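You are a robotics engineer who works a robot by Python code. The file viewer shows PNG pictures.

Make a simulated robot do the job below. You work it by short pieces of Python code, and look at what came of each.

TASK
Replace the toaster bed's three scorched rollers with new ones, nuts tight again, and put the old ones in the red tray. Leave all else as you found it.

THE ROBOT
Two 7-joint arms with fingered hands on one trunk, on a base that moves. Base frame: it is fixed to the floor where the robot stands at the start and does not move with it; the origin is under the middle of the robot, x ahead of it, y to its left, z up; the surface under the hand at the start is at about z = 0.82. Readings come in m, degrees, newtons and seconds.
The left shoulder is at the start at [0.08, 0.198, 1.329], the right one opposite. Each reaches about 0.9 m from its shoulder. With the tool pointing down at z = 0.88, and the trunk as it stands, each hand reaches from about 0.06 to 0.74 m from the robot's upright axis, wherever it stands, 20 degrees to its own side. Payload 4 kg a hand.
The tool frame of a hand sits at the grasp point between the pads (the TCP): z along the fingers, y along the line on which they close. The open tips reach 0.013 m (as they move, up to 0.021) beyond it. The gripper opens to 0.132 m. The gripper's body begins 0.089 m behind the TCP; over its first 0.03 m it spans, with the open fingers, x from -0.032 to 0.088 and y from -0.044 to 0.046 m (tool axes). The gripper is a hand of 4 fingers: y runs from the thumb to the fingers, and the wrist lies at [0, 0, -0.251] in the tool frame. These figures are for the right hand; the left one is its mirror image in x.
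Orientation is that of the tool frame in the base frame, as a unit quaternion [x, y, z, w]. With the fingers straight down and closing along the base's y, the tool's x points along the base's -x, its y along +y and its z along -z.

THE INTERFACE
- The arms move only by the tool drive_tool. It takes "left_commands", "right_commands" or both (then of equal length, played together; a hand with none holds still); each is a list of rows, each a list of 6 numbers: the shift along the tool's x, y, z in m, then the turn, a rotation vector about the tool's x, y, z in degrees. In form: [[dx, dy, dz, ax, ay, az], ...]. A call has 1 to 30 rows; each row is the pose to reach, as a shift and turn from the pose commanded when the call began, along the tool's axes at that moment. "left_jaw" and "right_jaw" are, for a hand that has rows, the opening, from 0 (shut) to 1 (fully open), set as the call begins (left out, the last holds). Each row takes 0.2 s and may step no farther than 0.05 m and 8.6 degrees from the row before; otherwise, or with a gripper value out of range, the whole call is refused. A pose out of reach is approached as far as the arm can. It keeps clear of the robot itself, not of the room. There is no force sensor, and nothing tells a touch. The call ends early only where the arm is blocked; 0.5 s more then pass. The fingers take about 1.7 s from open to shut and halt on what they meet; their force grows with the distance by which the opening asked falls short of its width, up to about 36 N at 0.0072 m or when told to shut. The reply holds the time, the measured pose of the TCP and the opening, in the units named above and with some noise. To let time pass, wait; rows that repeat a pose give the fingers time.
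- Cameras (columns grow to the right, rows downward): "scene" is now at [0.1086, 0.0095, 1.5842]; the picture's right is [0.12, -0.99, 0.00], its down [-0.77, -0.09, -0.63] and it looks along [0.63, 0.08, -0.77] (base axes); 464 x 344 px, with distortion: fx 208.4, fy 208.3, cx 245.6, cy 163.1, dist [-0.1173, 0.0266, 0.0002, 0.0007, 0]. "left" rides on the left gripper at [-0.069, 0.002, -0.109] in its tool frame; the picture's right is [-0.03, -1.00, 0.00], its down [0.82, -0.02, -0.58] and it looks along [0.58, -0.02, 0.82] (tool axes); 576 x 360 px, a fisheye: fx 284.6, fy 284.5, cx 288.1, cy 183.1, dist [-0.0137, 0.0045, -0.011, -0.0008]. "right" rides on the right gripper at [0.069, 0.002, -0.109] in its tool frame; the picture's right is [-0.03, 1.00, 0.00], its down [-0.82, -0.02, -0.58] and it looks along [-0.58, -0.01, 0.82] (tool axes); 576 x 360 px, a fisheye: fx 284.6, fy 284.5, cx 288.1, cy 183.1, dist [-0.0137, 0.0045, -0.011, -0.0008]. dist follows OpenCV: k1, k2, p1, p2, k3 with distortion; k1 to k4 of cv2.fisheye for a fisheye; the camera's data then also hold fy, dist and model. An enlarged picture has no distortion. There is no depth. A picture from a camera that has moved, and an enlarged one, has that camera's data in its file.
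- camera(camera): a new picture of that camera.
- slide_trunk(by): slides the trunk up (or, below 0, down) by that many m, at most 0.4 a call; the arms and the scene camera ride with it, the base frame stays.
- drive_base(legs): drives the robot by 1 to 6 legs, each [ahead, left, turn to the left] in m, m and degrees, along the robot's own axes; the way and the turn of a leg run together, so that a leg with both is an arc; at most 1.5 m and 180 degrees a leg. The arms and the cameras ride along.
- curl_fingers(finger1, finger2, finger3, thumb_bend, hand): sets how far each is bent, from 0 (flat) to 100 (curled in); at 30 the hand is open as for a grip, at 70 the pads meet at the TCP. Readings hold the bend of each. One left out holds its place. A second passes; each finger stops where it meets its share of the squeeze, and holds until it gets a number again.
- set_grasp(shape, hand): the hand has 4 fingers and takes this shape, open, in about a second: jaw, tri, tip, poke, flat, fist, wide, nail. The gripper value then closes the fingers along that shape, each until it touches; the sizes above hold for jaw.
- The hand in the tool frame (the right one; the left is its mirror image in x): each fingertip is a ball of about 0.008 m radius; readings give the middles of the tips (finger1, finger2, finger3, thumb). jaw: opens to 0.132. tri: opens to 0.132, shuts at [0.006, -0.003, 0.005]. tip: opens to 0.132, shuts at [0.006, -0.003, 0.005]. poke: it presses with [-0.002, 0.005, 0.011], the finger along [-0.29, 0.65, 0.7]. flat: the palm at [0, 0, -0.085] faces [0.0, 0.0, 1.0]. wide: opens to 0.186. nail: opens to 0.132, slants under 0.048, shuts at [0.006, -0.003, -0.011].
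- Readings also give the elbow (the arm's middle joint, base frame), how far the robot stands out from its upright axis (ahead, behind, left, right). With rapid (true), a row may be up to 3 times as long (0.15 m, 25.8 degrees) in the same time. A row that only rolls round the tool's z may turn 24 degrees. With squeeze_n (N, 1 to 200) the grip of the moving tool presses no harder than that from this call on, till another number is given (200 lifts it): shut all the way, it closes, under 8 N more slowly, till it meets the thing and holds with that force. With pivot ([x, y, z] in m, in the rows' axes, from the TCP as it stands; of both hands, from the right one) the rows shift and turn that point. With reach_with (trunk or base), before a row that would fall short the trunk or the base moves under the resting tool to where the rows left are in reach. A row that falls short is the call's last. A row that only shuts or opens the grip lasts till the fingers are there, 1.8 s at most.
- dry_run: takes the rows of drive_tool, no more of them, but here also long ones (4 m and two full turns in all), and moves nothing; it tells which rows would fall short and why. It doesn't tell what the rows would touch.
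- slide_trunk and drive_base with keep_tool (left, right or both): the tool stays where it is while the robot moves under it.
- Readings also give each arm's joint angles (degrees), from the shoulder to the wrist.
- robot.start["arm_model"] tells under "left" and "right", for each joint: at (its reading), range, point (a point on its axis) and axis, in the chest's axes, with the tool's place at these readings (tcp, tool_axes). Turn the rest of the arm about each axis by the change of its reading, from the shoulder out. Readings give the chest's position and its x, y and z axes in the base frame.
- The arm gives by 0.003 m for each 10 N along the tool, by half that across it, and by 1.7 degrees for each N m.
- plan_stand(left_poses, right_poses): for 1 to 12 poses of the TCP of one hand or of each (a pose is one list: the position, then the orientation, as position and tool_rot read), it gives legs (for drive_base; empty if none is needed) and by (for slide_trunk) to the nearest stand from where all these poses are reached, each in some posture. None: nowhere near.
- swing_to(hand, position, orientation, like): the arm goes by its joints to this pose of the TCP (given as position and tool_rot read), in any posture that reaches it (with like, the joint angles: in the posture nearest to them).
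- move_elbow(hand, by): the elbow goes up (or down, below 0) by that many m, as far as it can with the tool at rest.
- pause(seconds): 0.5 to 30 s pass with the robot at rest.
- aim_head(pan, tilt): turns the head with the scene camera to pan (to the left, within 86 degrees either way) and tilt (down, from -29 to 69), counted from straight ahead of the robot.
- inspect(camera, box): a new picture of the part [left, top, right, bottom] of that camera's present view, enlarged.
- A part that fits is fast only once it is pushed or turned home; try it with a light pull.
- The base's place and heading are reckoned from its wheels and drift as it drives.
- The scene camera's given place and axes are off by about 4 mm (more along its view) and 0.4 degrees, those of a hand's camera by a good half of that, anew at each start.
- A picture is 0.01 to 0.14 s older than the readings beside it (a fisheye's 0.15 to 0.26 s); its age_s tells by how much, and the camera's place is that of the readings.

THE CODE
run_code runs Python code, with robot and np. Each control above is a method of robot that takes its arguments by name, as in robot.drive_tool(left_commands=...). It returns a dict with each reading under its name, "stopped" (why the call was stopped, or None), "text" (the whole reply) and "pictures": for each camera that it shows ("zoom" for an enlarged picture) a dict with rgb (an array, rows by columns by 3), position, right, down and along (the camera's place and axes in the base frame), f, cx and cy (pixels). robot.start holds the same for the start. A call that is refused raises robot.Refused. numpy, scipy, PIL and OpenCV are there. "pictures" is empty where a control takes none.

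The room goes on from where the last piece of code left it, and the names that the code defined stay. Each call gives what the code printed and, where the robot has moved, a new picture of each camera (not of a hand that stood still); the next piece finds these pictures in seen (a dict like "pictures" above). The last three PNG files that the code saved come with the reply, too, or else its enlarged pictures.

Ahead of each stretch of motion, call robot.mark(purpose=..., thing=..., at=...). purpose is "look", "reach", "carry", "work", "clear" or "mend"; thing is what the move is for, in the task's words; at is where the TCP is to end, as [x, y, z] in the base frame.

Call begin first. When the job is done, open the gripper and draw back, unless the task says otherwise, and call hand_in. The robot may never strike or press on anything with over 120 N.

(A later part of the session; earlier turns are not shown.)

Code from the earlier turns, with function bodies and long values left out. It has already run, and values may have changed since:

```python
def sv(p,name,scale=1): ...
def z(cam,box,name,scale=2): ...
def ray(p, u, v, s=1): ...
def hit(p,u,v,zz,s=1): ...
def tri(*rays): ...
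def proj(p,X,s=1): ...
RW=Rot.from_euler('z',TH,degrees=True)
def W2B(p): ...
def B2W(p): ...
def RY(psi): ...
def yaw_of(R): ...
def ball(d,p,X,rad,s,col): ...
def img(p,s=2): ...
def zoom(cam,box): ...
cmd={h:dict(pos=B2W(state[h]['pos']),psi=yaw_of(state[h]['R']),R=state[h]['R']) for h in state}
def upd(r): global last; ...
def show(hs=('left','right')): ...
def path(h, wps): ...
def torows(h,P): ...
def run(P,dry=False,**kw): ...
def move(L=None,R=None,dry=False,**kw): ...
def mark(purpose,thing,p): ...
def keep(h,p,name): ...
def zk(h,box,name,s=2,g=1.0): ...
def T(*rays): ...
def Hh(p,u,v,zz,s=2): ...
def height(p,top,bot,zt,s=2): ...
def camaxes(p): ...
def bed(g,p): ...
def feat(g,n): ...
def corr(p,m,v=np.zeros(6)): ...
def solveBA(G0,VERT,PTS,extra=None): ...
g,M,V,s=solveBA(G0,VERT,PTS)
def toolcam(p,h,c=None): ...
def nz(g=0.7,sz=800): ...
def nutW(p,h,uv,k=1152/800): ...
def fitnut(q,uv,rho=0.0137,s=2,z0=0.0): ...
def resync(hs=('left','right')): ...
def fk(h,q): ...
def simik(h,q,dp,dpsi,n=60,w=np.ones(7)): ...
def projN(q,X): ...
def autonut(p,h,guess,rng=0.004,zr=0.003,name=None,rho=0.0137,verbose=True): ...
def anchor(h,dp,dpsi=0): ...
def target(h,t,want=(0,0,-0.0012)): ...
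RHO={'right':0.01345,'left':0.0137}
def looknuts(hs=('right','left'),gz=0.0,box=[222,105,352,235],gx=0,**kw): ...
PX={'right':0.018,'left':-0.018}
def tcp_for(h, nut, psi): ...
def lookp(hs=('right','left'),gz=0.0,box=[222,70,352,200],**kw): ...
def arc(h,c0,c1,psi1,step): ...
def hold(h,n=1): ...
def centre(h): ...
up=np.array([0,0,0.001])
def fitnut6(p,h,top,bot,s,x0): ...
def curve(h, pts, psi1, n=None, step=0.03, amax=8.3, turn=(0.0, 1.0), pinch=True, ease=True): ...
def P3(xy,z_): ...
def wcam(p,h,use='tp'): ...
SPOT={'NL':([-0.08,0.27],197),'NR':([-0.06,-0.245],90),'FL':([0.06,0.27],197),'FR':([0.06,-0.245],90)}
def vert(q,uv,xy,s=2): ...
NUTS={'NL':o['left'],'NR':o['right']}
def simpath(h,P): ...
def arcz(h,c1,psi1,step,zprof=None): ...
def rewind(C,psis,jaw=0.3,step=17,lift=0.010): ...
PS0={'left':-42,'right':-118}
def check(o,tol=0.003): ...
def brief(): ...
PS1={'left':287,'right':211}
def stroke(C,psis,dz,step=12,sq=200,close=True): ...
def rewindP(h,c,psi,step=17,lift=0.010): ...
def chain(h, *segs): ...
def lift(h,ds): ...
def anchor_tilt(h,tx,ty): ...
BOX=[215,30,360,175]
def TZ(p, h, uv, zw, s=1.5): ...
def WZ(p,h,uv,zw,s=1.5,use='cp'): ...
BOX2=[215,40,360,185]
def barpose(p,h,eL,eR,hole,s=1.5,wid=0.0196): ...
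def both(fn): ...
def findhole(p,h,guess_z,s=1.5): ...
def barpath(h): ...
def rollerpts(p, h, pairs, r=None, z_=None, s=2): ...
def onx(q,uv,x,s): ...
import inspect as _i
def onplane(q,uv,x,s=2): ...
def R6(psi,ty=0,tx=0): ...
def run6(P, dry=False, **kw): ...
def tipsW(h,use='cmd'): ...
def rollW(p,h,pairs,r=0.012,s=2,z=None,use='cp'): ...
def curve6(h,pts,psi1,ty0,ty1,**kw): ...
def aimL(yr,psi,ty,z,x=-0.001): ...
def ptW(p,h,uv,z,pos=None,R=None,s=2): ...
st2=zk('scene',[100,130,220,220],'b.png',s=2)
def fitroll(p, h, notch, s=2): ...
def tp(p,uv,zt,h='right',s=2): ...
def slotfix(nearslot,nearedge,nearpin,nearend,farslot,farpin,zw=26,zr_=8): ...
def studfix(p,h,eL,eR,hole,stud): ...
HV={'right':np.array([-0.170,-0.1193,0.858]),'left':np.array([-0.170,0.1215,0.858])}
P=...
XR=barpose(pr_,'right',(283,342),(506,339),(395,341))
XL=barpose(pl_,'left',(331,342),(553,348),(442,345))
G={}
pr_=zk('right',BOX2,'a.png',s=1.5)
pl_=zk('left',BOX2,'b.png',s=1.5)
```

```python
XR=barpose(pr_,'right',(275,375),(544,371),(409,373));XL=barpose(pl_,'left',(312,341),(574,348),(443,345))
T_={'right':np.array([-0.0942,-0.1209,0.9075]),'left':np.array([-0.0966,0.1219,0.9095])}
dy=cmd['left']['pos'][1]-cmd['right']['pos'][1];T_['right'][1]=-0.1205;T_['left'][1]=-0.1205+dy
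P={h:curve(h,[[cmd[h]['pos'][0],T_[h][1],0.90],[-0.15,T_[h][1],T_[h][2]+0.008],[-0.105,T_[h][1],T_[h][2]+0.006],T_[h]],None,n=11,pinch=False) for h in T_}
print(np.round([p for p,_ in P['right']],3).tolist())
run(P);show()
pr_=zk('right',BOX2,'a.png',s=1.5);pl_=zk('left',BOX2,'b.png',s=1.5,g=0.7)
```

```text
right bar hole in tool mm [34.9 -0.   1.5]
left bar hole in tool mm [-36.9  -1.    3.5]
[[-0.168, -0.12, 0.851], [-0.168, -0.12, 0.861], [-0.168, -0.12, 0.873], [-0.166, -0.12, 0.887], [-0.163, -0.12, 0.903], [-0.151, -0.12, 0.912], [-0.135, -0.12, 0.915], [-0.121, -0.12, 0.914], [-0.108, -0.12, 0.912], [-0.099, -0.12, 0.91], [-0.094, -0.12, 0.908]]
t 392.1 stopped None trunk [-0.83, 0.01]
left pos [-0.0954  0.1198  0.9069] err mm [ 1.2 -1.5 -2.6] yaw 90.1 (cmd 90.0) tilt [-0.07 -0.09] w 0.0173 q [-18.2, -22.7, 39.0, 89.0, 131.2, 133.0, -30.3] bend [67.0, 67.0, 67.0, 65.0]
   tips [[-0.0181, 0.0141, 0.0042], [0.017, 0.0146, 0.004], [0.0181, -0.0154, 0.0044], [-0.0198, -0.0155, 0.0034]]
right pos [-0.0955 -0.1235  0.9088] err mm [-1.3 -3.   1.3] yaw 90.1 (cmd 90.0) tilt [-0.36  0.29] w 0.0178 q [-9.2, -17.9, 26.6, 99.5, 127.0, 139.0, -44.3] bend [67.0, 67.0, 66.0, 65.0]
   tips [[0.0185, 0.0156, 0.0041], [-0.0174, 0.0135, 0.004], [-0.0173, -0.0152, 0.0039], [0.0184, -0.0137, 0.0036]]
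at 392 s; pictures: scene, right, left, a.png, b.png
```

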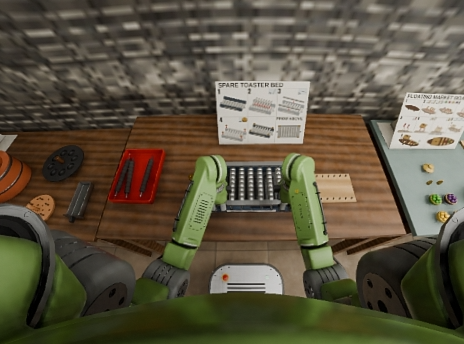

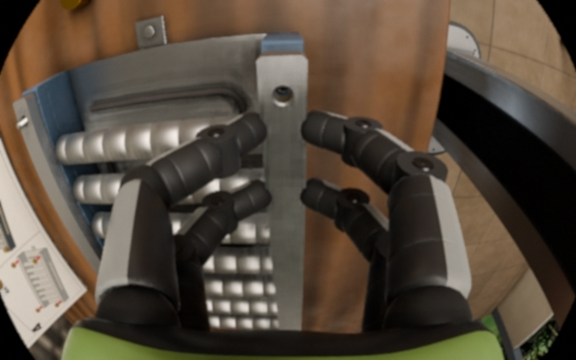

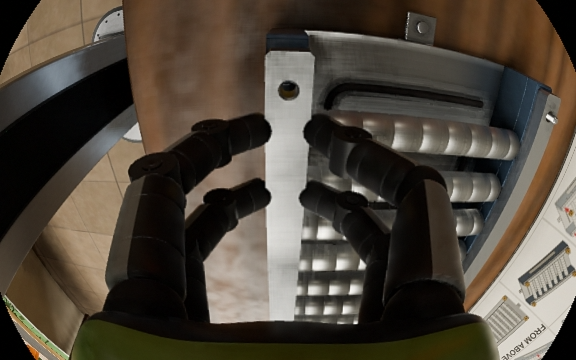

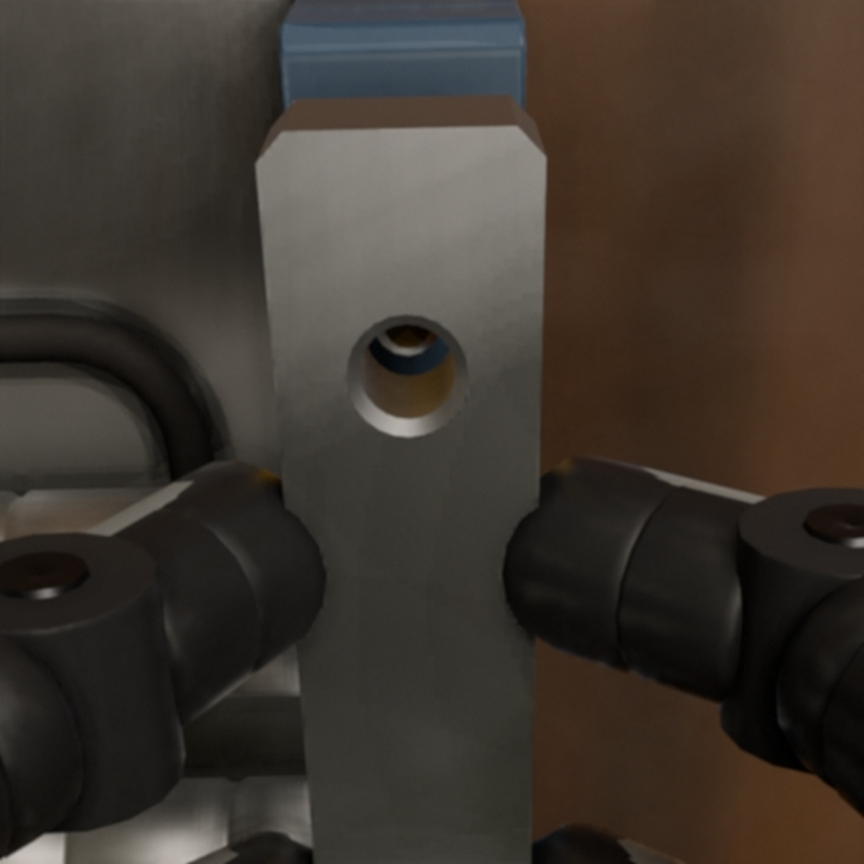

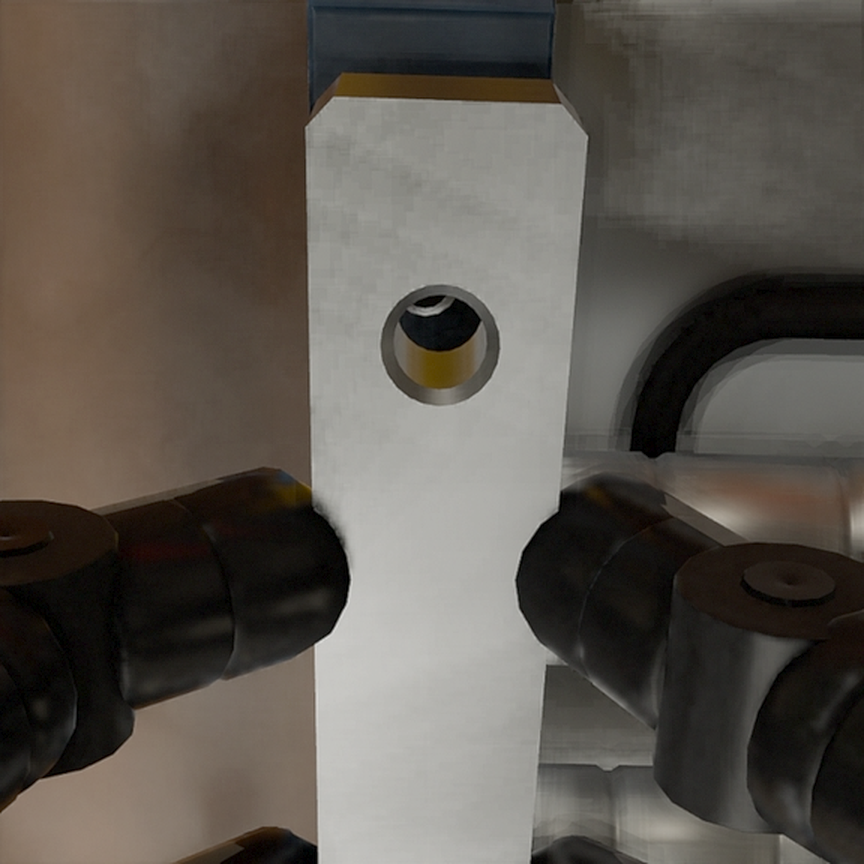

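```python
dR=studfix(pr_,'right',(273,377),(542,373),(408,376),(407,321))
dL=studfix(pl_,'left',(310,341),(571,348),(441,345),(424,283))
yy=(dR[1]+dL[1])/2
G={'right':cmd['right']['pos']+np.array([dR[0],yy,0]),'left':cmd['left']['pos']+np.array([dL[0],yy,0])}
P={'right':[(np.r_[G['right'][:2],z_],90) for z_ in (0.905,0.902,0.899,0.895,0.891)],'left':[(np.r_[G['left'][:2],z_],90) for z_ in (0.9085,0.906,0.903,0.899,0.895)]}
run(P);show()
pr_=zk('right',[255,65,320,130],'a.png',s=1.5);pl_=zk('left',[255,65,320,130],'b.png',s=1.5,g=0.7)
```

```text
right bar hole in tool mm [34.7 -0.1  1.5]
right stud tool [33.4 -0.5 20.1] shift W mm [0.4 1.3 0. ] gap 6.6
left bar hole in tool mm [-36.8  -0.9   4. ]
left stud tool [-37.6   0.5  18.2] shift W mm [-1.4  0.8  0. ] gap 2.2
t 393.6 stopped None trunk [-0.83, 0.01]
left pos [-0.0963  0.1217  0.8943] err mm [ 1.6 -0.6 -0.7] yaw 90.2 (cmd 90.0) tilt [ 0.02 -0.16] w 0.0173 q [-18.2, -22.3, 36.5, 88.9, 133.4, 129.4, -27.9] bend [67.0, 67.0, 66.0, 65.0]
   tips [[-0.0181, 0.0141, 0.0042], [0.017, 0.0146, 0.004], [0.0181, -0.0154, 0.0044], [-0.0198, -0.0155, 0.0034]]
right pos [-0.0952 -0.122   0.893 ] err mm [-1.4 -2.5  2. ] yaw 90.2 (cmd 90.0) tilt [-0.18  0.14] w 0.0175 q [-9.4, -16.8, 23.6, 98.9, 130.4, 134.3, -40.9] bend [67.0, 66.0, 67.0, 65.0]
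   tips [[0.0185, 0.0156, 0.0041], [-0.0177, 0.0151, 0.0047], [-0.018, -0.0138, 0.0045], [0.0184, -0.0137, 0.0036]]
at 394 s; pictures: scene, right, left, a.png, b.png
```

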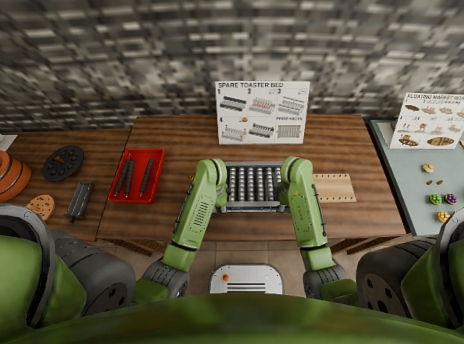

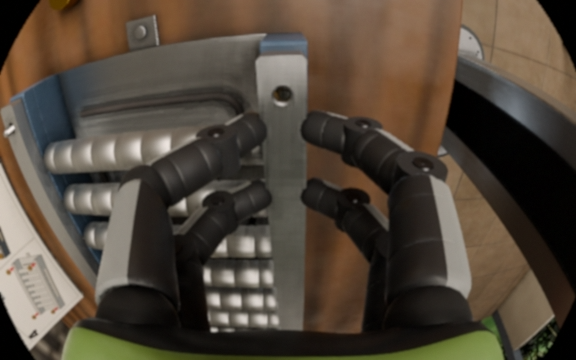

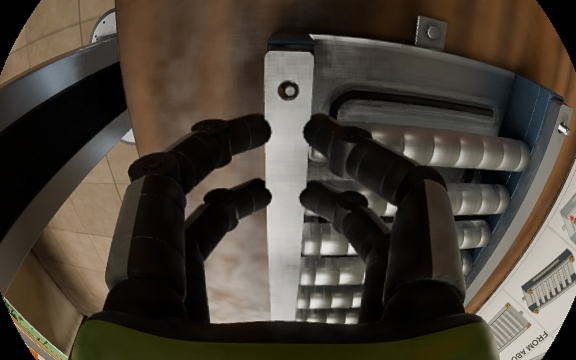

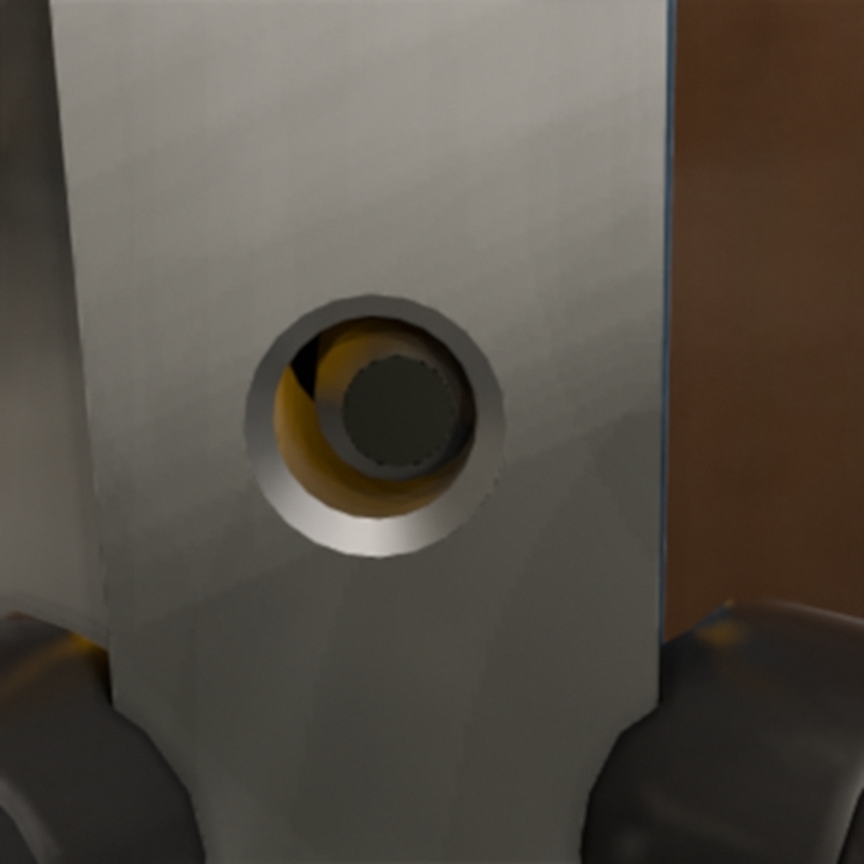

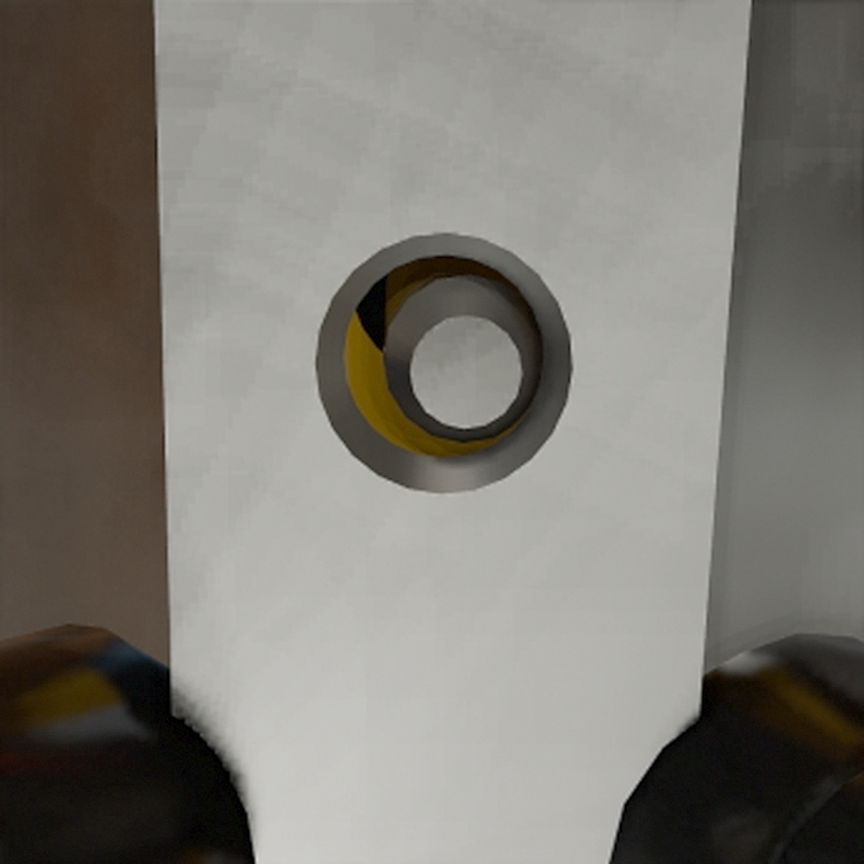

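```python
G={'right':cmd['right']['pos']+np.array([-0.0006,0,0]),'left':cmd['left']['pos']+np.array([0.0006,0,0])}
run({'right':[(np.r_[G['right'][:2],z_],90) for z_ in (0.887,0.883,0.8790)],'left':[(np.r_[G['left'][:2],z_],90) for z_ in (0.891,0.887,0.883)]});show()
mark('clear','near clamp bar',[-0.095,-0.119,0.90])
run({h:hold(h) for h in cmd},left_jaw=0.27,right_jaw=0.27);show()
pr_=zk('right',BOX2,'a.png',s=1.5);pl_=zk('left',BOX2,'b.png',s=1.5,g=0.7)
print(NUTS,SPOT,PX,RHO,PS0,PS1)
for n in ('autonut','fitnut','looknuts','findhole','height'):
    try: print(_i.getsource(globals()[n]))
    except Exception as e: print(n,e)
```

```text
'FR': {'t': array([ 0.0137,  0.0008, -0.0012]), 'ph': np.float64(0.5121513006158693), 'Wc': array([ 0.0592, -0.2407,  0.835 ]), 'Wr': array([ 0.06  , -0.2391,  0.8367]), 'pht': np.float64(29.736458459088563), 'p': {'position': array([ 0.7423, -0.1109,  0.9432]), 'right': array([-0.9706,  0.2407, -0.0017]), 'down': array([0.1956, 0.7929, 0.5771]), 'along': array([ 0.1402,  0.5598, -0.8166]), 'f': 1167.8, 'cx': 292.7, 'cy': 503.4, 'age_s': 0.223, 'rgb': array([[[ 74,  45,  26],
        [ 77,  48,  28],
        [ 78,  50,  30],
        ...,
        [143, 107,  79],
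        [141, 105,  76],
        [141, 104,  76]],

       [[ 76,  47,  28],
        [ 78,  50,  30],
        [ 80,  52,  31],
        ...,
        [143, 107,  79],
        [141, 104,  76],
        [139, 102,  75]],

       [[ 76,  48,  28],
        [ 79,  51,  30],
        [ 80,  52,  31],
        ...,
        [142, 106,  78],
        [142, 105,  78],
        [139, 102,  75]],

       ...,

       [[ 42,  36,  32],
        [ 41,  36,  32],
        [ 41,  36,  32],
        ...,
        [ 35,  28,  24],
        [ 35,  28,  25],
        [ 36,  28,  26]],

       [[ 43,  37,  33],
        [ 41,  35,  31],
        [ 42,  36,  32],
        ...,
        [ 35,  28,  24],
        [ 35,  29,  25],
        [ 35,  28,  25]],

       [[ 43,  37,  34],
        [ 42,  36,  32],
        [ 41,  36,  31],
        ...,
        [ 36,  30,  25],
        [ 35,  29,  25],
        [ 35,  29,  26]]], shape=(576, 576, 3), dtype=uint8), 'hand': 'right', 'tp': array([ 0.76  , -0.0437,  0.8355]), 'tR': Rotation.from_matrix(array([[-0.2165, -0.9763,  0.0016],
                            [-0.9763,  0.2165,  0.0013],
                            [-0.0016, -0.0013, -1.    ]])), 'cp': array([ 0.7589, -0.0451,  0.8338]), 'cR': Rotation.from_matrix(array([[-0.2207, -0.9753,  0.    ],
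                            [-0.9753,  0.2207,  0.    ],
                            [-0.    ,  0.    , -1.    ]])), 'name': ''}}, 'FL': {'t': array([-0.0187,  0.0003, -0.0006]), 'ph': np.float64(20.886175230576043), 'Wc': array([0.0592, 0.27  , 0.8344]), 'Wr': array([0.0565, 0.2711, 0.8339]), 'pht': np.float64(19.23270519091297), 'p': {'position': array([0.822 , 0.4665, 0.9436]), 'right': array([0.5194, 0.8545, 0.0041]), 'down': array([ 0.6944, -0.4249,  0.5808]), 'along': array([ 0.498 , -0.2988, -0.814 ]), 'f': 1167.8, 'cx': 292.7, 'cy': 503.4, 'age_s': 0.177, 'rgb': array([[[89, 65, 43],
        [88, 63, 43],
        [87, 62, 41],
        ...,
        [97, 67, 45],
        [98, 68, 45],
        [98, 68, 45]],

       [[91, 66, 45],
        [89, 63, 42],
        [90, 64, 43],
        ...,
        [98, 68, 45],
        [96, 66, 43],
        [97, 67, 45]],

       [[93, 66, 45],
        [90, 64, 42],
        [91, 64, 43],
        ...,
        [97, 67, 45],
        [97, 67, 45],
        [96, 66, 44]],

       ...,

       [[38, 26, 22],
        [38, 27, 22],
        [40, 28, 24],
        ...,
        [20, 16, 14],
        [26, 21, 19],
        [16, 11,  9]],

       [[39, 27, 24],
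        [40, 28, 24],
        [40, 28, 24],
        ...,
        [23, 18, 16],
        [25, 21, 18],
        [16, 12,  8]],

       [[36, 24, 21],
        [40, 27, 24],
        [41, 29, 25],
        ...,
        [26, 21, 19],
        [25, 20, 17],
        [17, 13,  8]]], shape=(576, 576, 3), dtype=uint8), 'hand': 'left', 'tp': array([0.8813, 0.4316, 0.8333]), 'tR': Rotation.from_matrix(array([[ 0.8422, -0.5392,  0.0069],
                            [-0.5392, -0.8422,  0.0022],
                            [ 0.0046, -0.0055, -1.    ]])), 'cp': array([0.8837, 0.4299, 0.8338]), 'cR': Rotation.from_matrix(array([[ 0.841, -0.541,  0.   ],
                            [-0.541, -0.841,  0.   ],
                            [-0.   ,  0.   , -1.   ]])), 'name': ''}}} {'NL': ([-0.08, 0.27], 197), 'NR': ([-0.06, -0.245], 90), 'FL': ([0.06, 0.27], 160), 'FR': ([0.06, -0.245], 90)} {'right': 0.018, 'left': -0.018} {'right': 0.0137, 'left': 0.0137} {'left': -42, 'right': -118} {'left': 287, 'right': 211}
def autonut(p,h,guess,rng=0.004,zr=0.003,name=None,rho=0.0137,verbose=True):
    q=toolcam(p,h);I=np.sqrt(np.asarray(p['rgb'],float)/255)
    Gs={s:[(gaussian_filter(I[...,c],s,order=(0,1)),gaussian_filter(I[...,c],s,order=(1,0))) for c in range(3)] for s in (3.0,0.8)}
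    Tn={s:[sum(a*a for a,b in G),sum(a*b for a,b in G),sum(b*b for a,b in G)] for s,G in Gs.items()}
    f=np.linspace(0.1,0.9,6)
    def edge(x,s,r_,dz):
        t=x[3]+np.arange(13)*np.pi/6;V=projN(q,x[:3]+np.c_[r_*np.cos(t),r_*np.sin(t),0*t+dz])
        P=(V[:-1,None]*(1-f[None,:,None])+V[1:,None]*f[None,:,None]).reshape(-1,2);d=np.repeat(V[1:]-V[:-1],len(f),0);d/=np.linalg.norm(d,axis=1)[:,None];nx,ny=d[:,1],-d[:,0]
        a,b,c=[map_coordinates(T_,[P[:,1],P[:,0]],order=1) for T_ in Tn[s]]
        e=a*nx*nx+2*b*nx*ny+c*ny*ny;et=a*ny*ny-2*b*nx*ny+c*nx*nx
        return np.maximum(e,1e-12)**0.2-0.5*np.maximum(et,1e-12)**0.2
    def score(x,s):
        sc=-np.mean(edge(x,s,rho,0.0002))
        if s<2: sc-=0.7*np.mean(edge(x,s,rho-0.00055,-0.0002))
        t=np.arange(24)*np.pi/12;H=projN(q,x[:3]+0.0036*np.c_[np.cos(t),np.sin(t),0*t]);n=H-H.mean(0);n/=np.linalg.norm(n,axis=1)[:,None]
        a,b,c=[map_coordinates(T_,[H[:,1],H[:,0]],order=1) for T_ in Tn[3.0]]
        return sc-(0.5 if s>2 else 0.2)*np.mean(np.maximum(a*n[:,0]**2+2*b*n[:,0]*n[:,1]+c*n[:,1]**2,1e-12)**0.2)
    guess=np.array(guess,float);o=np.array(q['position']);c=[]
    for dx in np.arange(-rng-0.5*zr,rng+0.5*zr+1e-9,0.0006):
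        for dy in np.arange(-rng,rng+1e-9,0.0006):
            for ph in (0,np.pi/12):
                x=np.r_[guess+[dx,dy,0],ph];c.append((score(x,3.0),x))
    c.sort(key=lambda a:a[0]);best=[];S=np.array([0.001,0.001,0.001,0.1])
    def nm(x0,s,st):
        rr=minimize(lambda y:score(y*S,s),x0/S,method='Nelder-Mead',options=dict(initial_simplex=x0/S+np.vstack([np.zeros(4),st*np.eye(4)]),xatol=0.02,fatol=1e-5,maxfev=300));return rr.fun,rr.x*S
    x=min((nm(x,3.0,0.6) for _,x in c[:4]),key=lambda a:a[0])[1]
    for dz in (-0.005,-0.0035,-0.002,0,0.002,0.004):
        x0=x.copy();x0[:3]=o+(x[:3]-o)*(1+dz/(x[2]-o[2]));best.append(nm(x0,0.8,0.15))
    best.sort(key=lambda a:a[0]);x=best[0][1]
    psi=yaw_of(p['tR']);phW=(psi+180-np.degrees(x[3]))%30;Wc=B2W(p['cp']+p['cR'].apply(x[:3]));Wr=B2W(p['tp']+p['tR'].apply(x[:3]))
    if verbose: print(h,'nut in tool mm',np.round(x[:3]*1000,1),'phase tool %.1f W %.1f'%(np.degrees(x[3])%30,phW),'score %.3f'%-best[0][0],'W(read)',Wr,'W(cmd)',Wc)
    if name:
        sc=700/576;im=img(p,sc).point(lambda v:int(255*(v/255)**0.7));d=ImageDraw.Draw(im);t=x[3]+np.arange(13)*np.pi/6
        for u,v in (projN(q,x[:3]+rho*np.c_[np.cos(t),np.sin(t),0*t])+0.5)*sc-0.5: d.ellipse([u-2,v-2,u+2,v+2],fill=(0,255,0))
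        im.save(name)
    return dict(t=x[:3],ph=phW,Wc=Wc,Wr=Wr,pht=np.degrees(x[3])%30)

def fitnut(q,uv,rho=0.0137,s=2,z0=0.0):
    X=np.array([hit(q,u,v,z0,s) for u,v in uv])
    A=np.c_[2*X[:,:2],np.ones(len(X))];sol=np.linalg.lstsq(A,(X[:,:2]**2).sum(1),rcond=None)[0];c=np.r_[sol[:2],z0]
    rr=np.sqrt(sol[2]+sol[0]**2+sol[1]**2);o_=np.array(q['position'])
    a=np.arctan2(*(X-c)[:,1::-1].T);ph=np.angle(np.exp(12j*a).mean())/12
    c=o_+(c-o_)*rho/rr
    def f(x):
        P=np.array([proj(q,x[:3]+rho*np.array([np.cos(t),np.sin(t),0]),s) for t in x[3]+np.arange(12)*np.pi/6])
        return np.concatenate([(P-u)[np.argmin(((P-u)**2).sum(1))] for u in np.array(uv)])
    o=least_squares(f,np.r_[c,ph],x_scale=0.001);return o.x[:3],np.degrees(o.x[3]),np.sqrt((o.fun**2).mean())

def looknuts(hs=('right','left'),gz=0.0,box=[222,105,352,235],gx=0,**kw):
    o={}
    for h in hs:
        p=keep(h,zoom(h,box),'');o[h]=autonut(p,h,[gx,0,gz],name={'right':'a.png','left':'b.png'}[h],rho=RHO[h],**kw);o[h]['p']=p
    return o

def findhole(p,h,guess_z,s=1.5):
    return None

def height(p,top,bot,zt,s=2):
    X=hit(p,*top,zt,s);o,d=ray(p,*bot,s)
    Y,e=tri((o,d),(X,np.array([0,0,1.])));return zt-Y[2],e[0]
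at 396 s; pictures: scene, right, left, a.png, b.png
```

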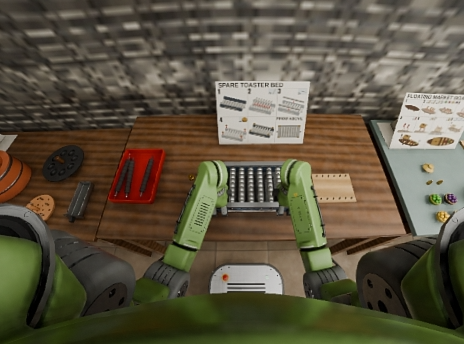

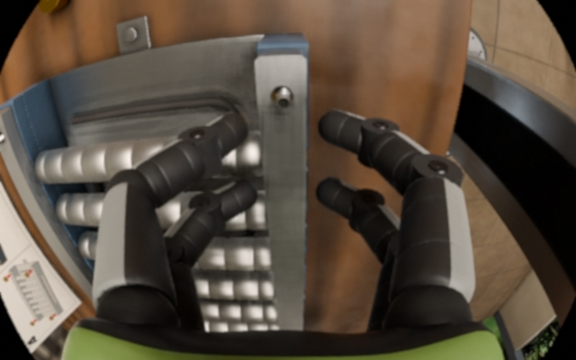

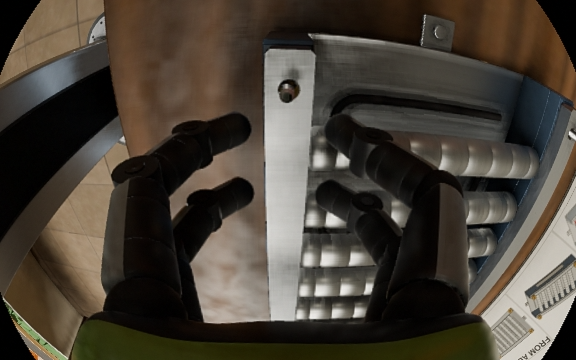

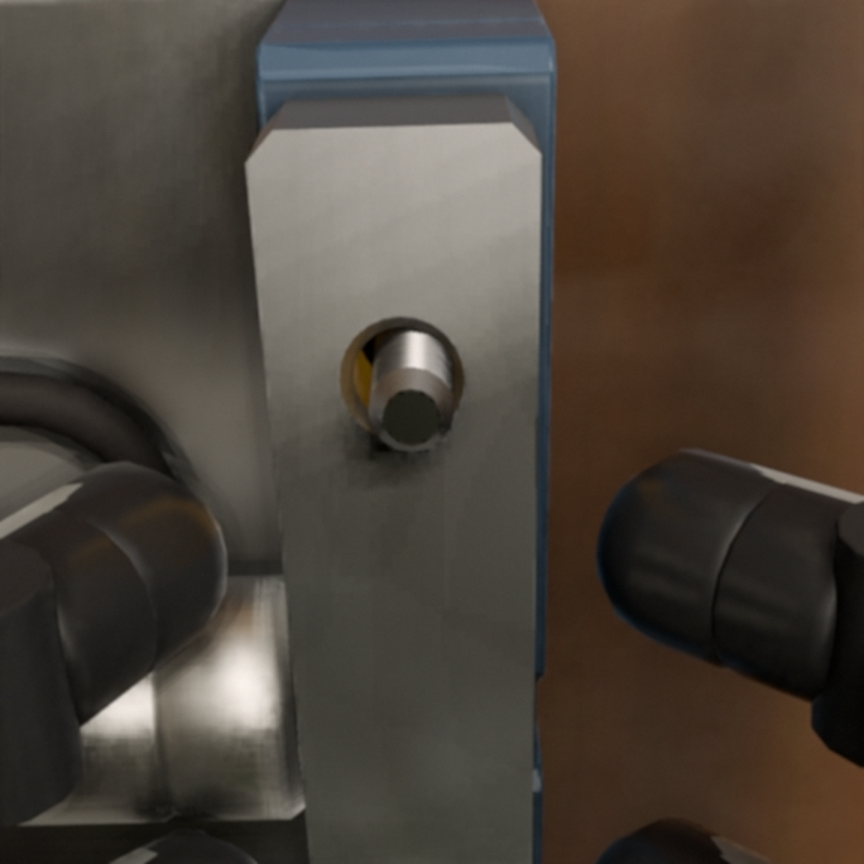

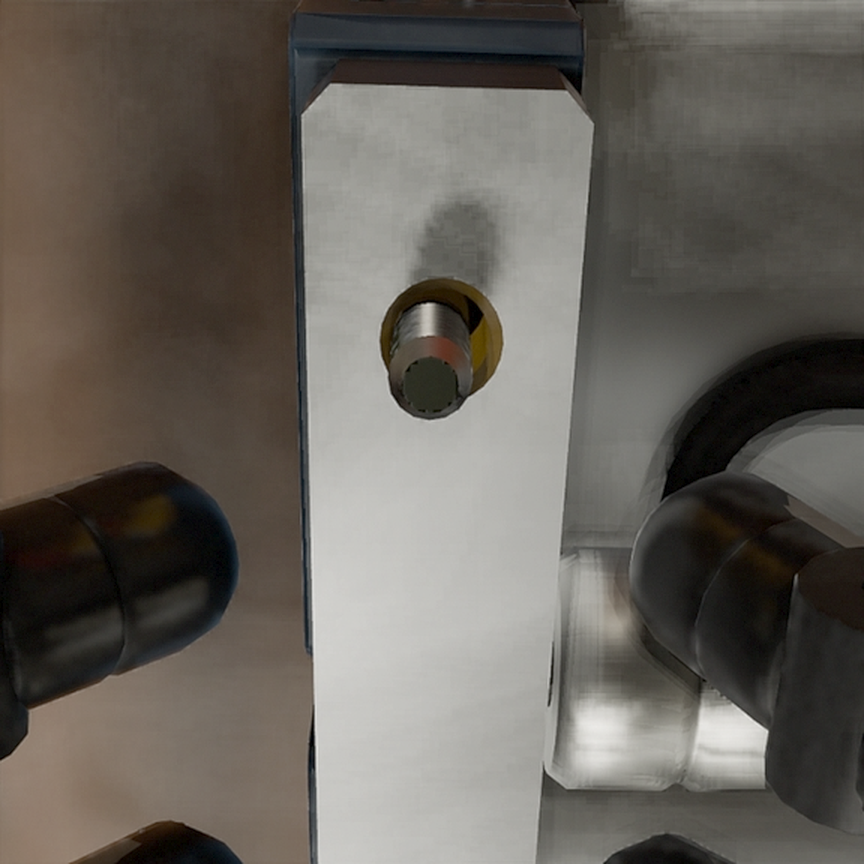

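```python
NP={'left':np.array([-0.079,0.270,0.857]),'right':np.array([-0.058,-0.244,0.857])};PSI={'left':197,'right':94}
mark('reach','near nuts',tcp_for('right',[-0.058,-0.244,0.835],94))
P={}
for h in NP:
    c=centre(h);P[h]=curve(h,[[c[0],c[1],0.915],[c[0]*0.6+NP[h][0]*0.4,c[1]*0.6+NP[h][1]*0.4,0.922],[NP[h][0],NP[h][1],0.915],NP[h]],PSI[h],n=11,turn=(0.15,1.0))
    print(h,[(np.round(p,3).tolist(),round(a)) for p,a in P[h]])
run(P,rapid=True,left_jaw=0.3,right_jaw=0.3);show()
o=lookp(gz=0.021,box=[222,50,352,180])
```

```text
left [([-0.097, 0.123, 0.892], 90), ([-0.095, 0.127, 0.905], 94), ([-0.09, 0.141, 0.917], 105), ([-0.084, 0.164, 0.92], 117), ([-0.077, 0.189, 0.92], 128), ([-0.071, 0.215, 0.919], 140), ([-0.066, 0.24, 0.913], 151), ([-0.063, 0.257, 0.897], 163), ([-0.061, 0.266, 0.88], 174), ([-0.061, 0.272, 0.866], 186), ([-0.062, 0.275, 0.857], 197)]
right [([-0.094, -0.12, 0.887], 90), ([-0.094, -0.122, 0.9], 90), ([-0.091, -0.131, 0.914], 91), ([-0.085, -0.149, 0.92], 91), ([-0.078, -0.17, 0.92], 91), ([-0.071, -0.191, 0.919], 92), ([-0.064, -0.21, 0.912], 92), ([-0.061, -0.221, 0.895], 93), ([-0.059, -0.225, 0.878], 93), ([-0.059, -0.226, 0.865], 94), ([-0.059, -0.226, 0.857], 94)]
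t 398.3 stopped None trunk [-0.83, 0.01]
left pos [-0.0608  0.2739  0.8541] err mm [ 1.  -1.3 -2.9] yaw -162.7 (cmd 197.0) tilt [-0.19 -0.17] w 0.0407 q [9.1, -10.1, 20.1, 89.1, 137.4, 123.1, 55.9] bend [58.0, 58.0, 59.0, 57.0]
   tips [[-0.0179, 0.0272, 0.0046], [0.0176, 0.028, 0.0048], [0.0181, -0.0269, 0.0052], [-0.0193, -0.0287, 0.0061]]
right pos [-0.0613 -0.2261  0.8578] err mm [-2.1 -0.1  0.8] yaw 94.0 (cmd 94.0) tilt [-0.34  0.11] w 0.0411 q [8.8, -9.3, 19.6, 89.5, 136.6, 124.5, -56.6] bend [58.0, 58.0, 58.0, 57.0]
   tips [[0.018, 0.0275, 0.0061], [-0.0172, 0.0282, 0.0049], [-0.0179, -0.0281, 0.0047], [0.0185, -0.028, 0.0048]]
right nut in tool mm [18.8 -1.4 23. ] phase tool 14.5 W 19.5 score 0.532 W(read) [-0.0587 -0.2448  0.8347] W(cmd) [-0.0565 -0.2447  0.834 ]
left nut in tool mm [-13.   -1.2  19.5] phase tool 24.4 W 23.0 score 0.110 W(read) [-0.0736  0.2712  0.8346] W(cmd) [-0.0746  0.2726  0.8375]
at 398 s; pictures: scene, right, left, a.png, b.png
```

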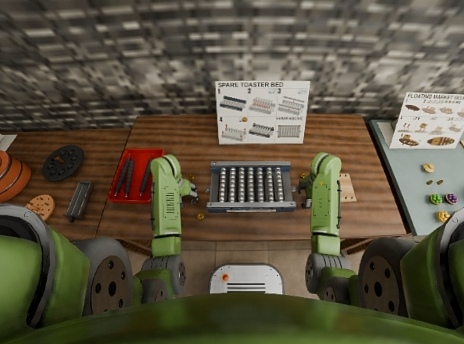

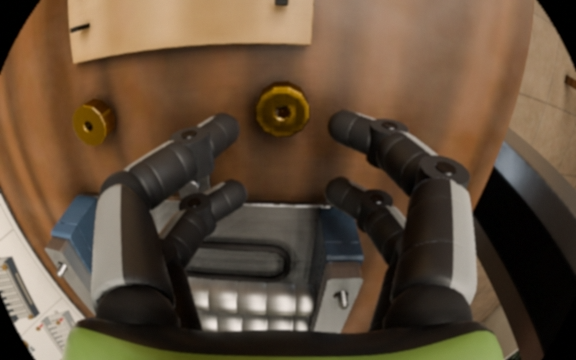

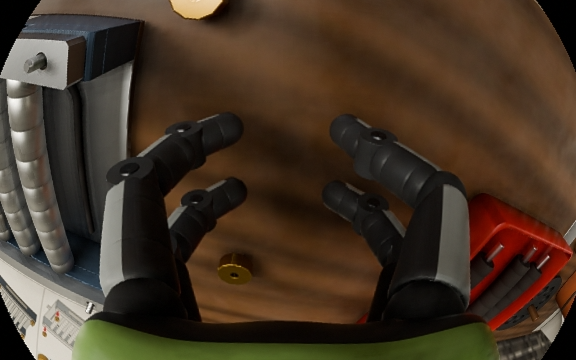

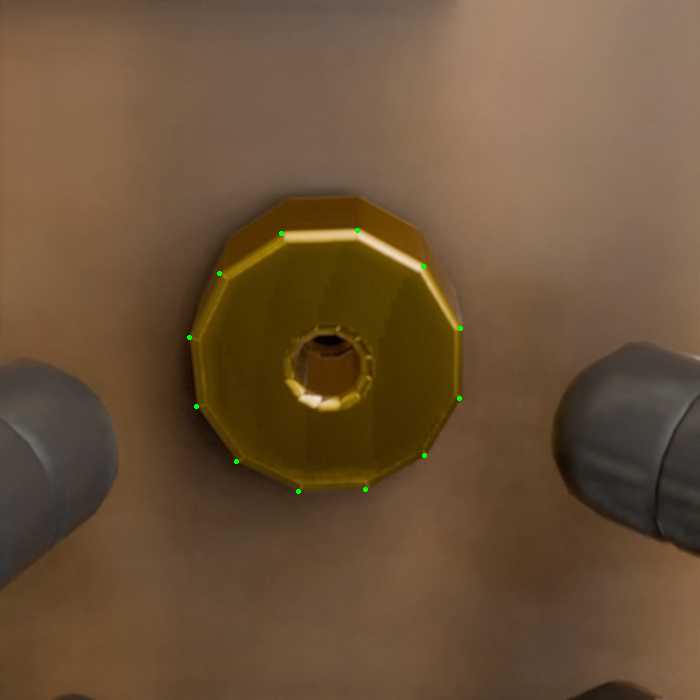

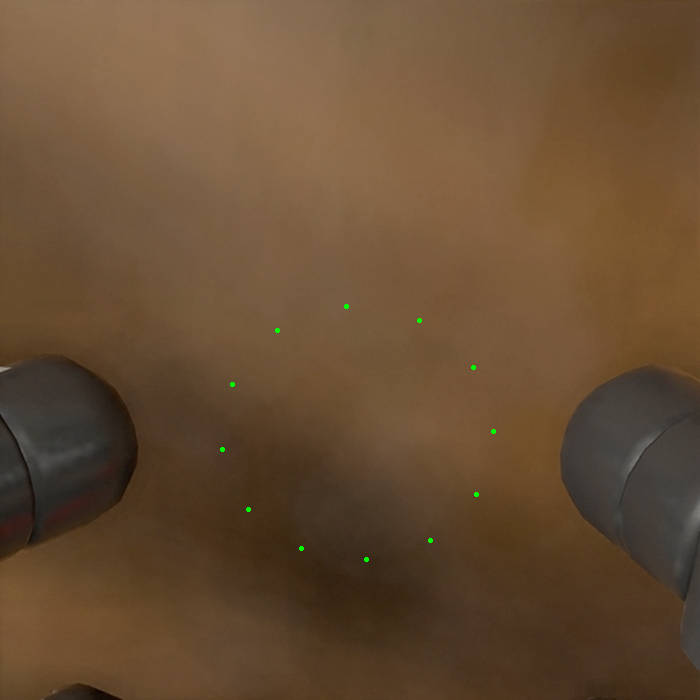

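```python
s1=zk('scene',[165,165,245,235],'a.png',s=2)
pl_=zk('left',[110,0,290,110],'b.png',s=1.5,g=0.8)
q=corr(st2,M['S']);print('NL earlier',Hh(q,689,565,0.836))
```

```text
NL earlier [-0.0815  0.2702  0.836 ]
at 398 s; pictures: a.png, b.png
```

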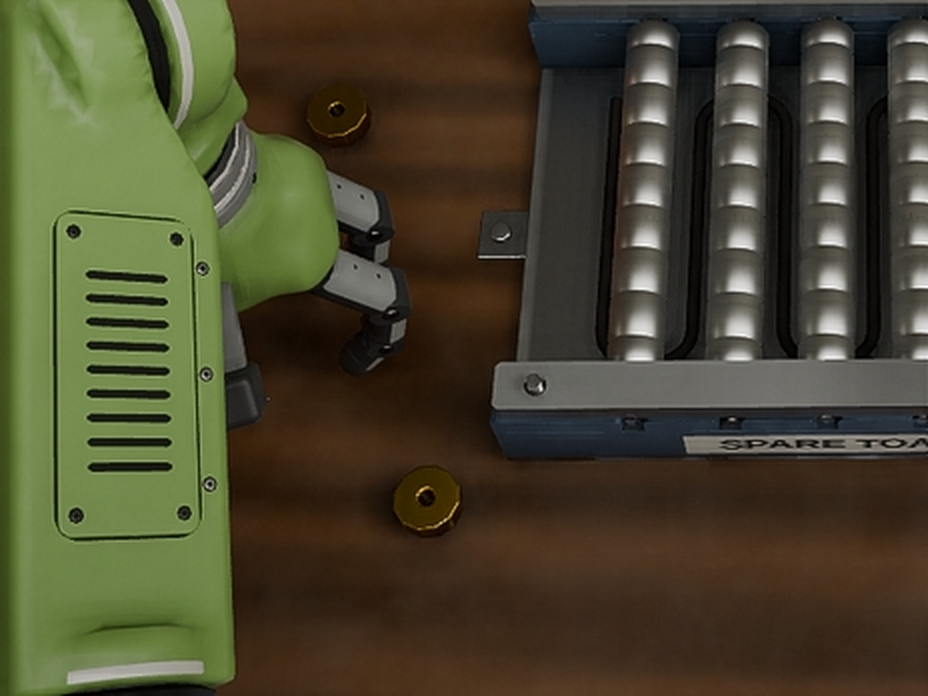

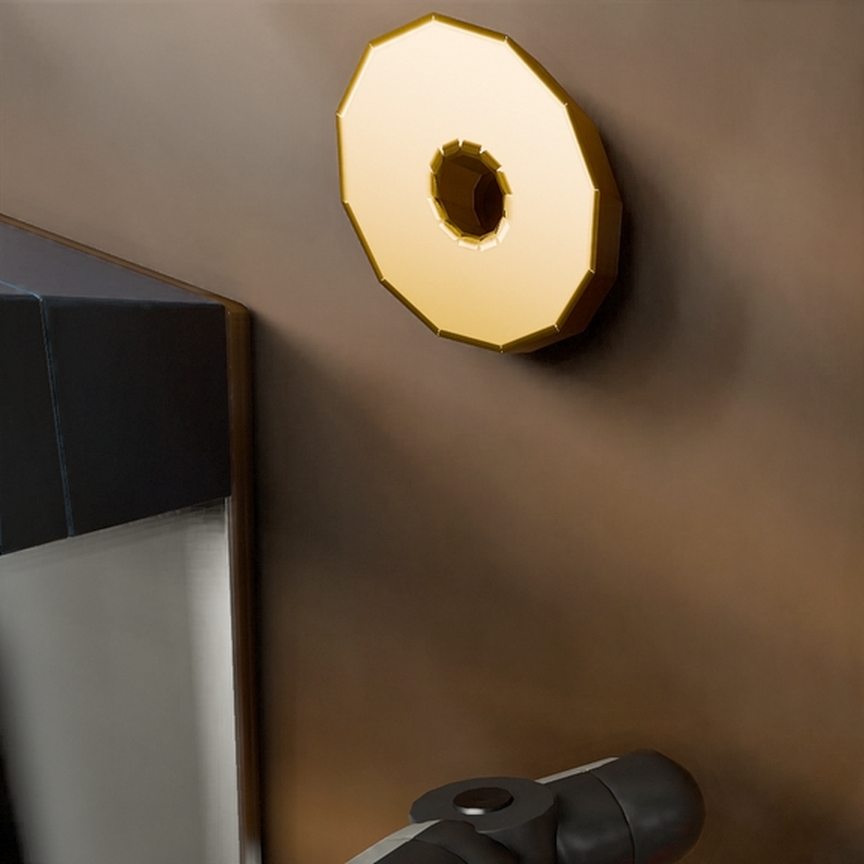

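```python
uvs=[(434,13),(508,37),(566,104),(598,190),(593,272),(556,328),(502,351),(438,333),(382,280),(343,201),(337,114),(371,45)]
c_,ph_,e_=fitnut(toolcam(pl_,'left'),uvs,s=1.5,z0=0.019);print(c_,ph_,e_)
phW=(yaw_of(pl_['tR'])+180-ph_)%30;Wc=B2W(pl_['cp']+pl_['cR'].apply(c_));Wr=B2W(pl_['tp']+pl_['tR'].apply(c_));print(phW,Wc,Wr)
q=corr(s1,M['S']);print(Hh(q,426,497,0.836),Hh(q,336,110,0.836))
psiL=255+(phW+15-255)%30;print(psiL)
P={'left':curve('left',[[centre('left')[0]-0.01,0.262,0.872],[Wc[0],Wc[1]+0.004,0.875],[Wc[0],Wc[1],0.860]],psiL,n=9,turn=(0,0.9))}
print([(np.round(p,3).tolist(),round(a)) for p,a in P['left']]);print(simpath('left',P['left']).round(0));run(P,dry=True)
```

```text
[-0.081   0.0419  0.0224] -3.2649703543978372 0.8033109306529842
20.60055656035184 [-0.127   0.2115  0.8346] [-0.1257  0.2097  0.8322]
[-0.1283  0.2085  0.836 ] [0.0541 0.2704 0.836 ]
275.60055656035183
[([-0.066, 0.276, 0.861], 207), ([-0.072, 0.274, 0.865], 216), ([-0.081, 0.269, 0.87], 226), ([-0.091, 0.262, 0.873], 236), ([-0.102, 0.253, 0.874], 246), ([-0.113, 0.245, 0.873], 255), ([-0.122, 0.237, 0.87], 265), ([-0.128, 0.231, 0.865], 275), ([-0.129, 0.229, 0.86], 276)]
[[  9. -11.  20.  91. 137. 124.  65.]
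 [  9. -12.  20.  93. 136. 126.  74.]
 [  8. -13.  20.  95. 135. 127.  83.]
 [  7. -15.  20.  98. 134. 128.  93.]
 [  6. -17.  19. 101. 134. 129. 104.]
 [  4. -18.  18. 103. 134. 129. 115.]
 [  3. -19.  16. 105. 134. 128. 127.]
 [  2. -19.  15. 106. 135. 127. 139.]
 [  2. -19.  14. 106. 136. 125. 141.]]
every row is in reach
left fingertips at the last pose, as now bent (base frame): [[0.701, 0.419, 0.854], [0.705, 0.455, 0.854], [0.651, 0.462, 0.854], [0.645, 0.425, 0.854]]
at 398 s; pictures: scene
```

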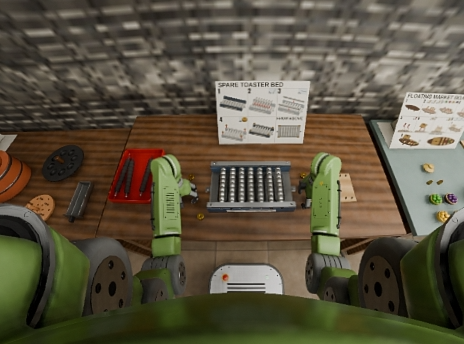

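```python
mark('mend','near left nut',tcp_for('left',[Wc[0],Wc[1],0.835],psiL))
run(P);show(['left'])
oR=o['right'];o=lookp(hs=('left',),gz=0.023,box=[222,50,352,180]);o['right']=oR
```

```text
Traceback (most recent call last):
  File "code169", line 2, in <module>
    run(P);show(['left'])
    ~~~^^^
  File "code12", line 42, in run
    r=robot.drive_tool(**{h+'_commands':torows(h,v[i:i+30]) for h,v in P.items()},**(kw if i==0 else {}))
Refused: row 1 steps farther than a row can; nothing moved
at 398 s; pictures: scene
```

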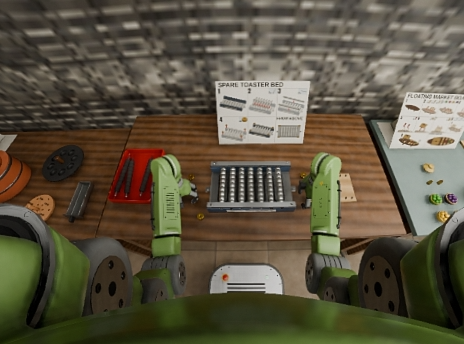

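```python
P={'left':curve('left',[[centre('left')[0]-0.01,0.262,0.872],[Wc[0],Wc[1]+0.004,0.875],[Wc[0],Wc[1],0.860]],psiL,n=10,turn=(0,1))}
run(P);show(['left'])
oR=o['right'];o=lookp(hs=('left',),gz=0.023,box=[222,50,352,180]);o['right']=oR
```

```text
t 400.7 stopped None trunk [-0.83, 0.01]
left pos [-0.1287  0.23    0.8594] err mm [ 0.   0.6 -0.6] yaw -84.2 (cmd 275.6) tilt [-0.03  0.16] w 0.0407 q [1.6, -19.8, 14.4, 106.2, 135.5, 125.8, 140.1] bend [58.0, 58.0, 59.0, 57.0]
   tips [[-0.0179, 0.0272, 0.0046], [0.0176, 0.028, 0.0048], [0.0181, -0.0269, 0.0052], [-0.0193, -0.0287, 0.0061]]
left nut in tool mm [-19.9  -0.6  27.4] phase tool 12.5 W 23.3 score 0.539 W(read) [-0.1274  0.2102  0.8319] W(cmd) [-0.1275  0.2095  0.8326]
at 401 s; pictures: scene, left, b.png
```

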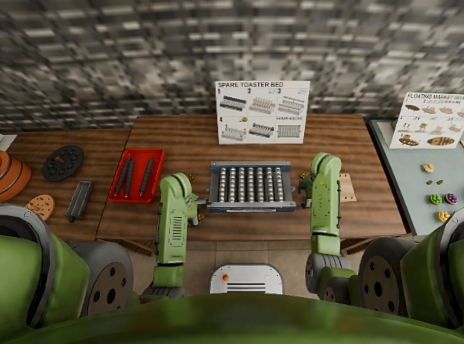

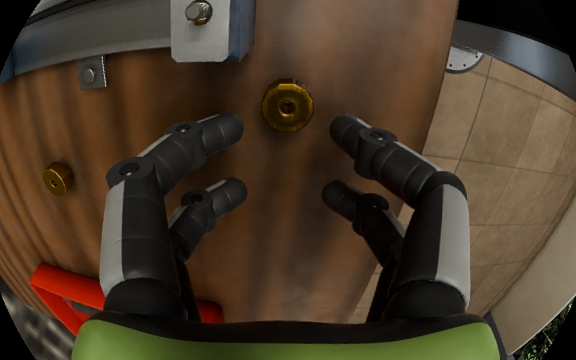

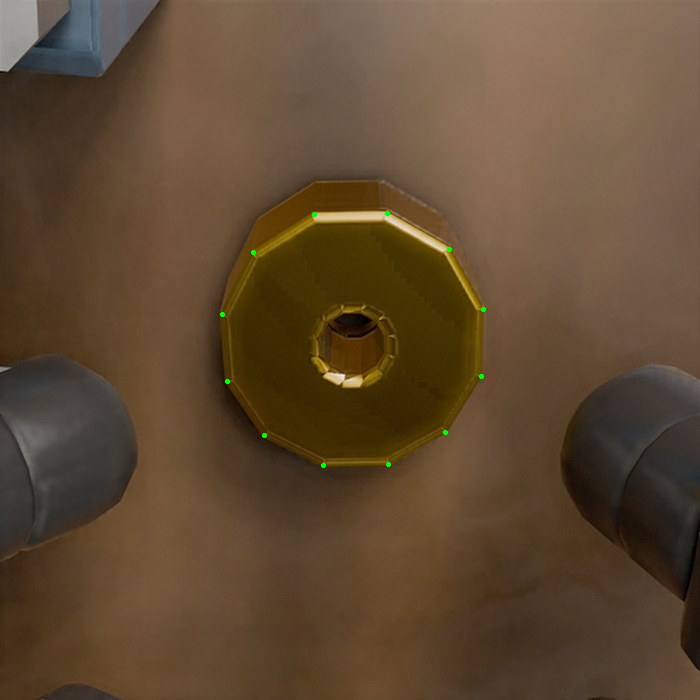

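```python
CN={'left':np.r_[o['left']['Wc'][:2]+np.array([0,0.0006]),0.8348],'right':np.r_[o['right']['Wc'][:2],0.8335]};PSI={'left':278.0,'right':94.5}
mark('reach','near nuts',tcp_for('right',CN['right'],94.5))
run({h:[(tcp_for(h,CN[h]+d_*up,PSI[h]),PSI[h]) for d_ in (15,6,1.5,0)] for h in CN});show()
o=lookp(gz=0.0)
```

```text
t 401.7 stopped None trunk [-0.83, 0.01]
left pos [-0.128   0.2269  0.8345] err mm [ 1.9 -1.  -0.3] yaw -81.9 (cmd 278.0) tilt [-0.07 -0.09] w 0.041 q [1.3, -18.1, 11.1, 103.4, 139.9, 118.9, 146.8] bend [58.0, 58.0, 59.0, 57.0]
   tips [[-0.0179, 0.0272, 0.0046], [0.0174, 0.0271, 0.0047], [0.0181, -0.0269, 0.0052], [-0.0193, -0.0287, 0.0061]]
right pos [-0.0605 -0.2277  0.8337] err mm [-2.6 -0.9  0.2] yaw 94.4 (cmd 94.5) tilt [-0.28  0.2 ] w 0.0411 q [9.0, -7.6, 16.5, 86.7, 140.2, 118.3, -53.6] bend [58.0, 58.0, 58.0, 57.0]
   tips [[0.018, 0.0275, 0.0061], [-0.0172, 0.0282, 0.0049], [-0.0179, -0.0281, 0.0047], [0.0185, -0.028, 0.0048]]
right nut in tool mm [17.5 -1.3  0.1] phase tool 14.8 W 19.6 score 0.535 W(read) [-0.0579 -0.245   0.8335] W(cmd) [-0.0553 -0.2441  0.8334]
left nut in tool mm [-17.8  -0.6  -1.8] phase tool 16.8 W 21.3 score 0.524 W(read) [-0.1261  0.2092  0.8363] W(cmd) [-0.1281  0.2103  0.8366]
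at 402 s; pictures: scene, right, left, a.png, b.png
```

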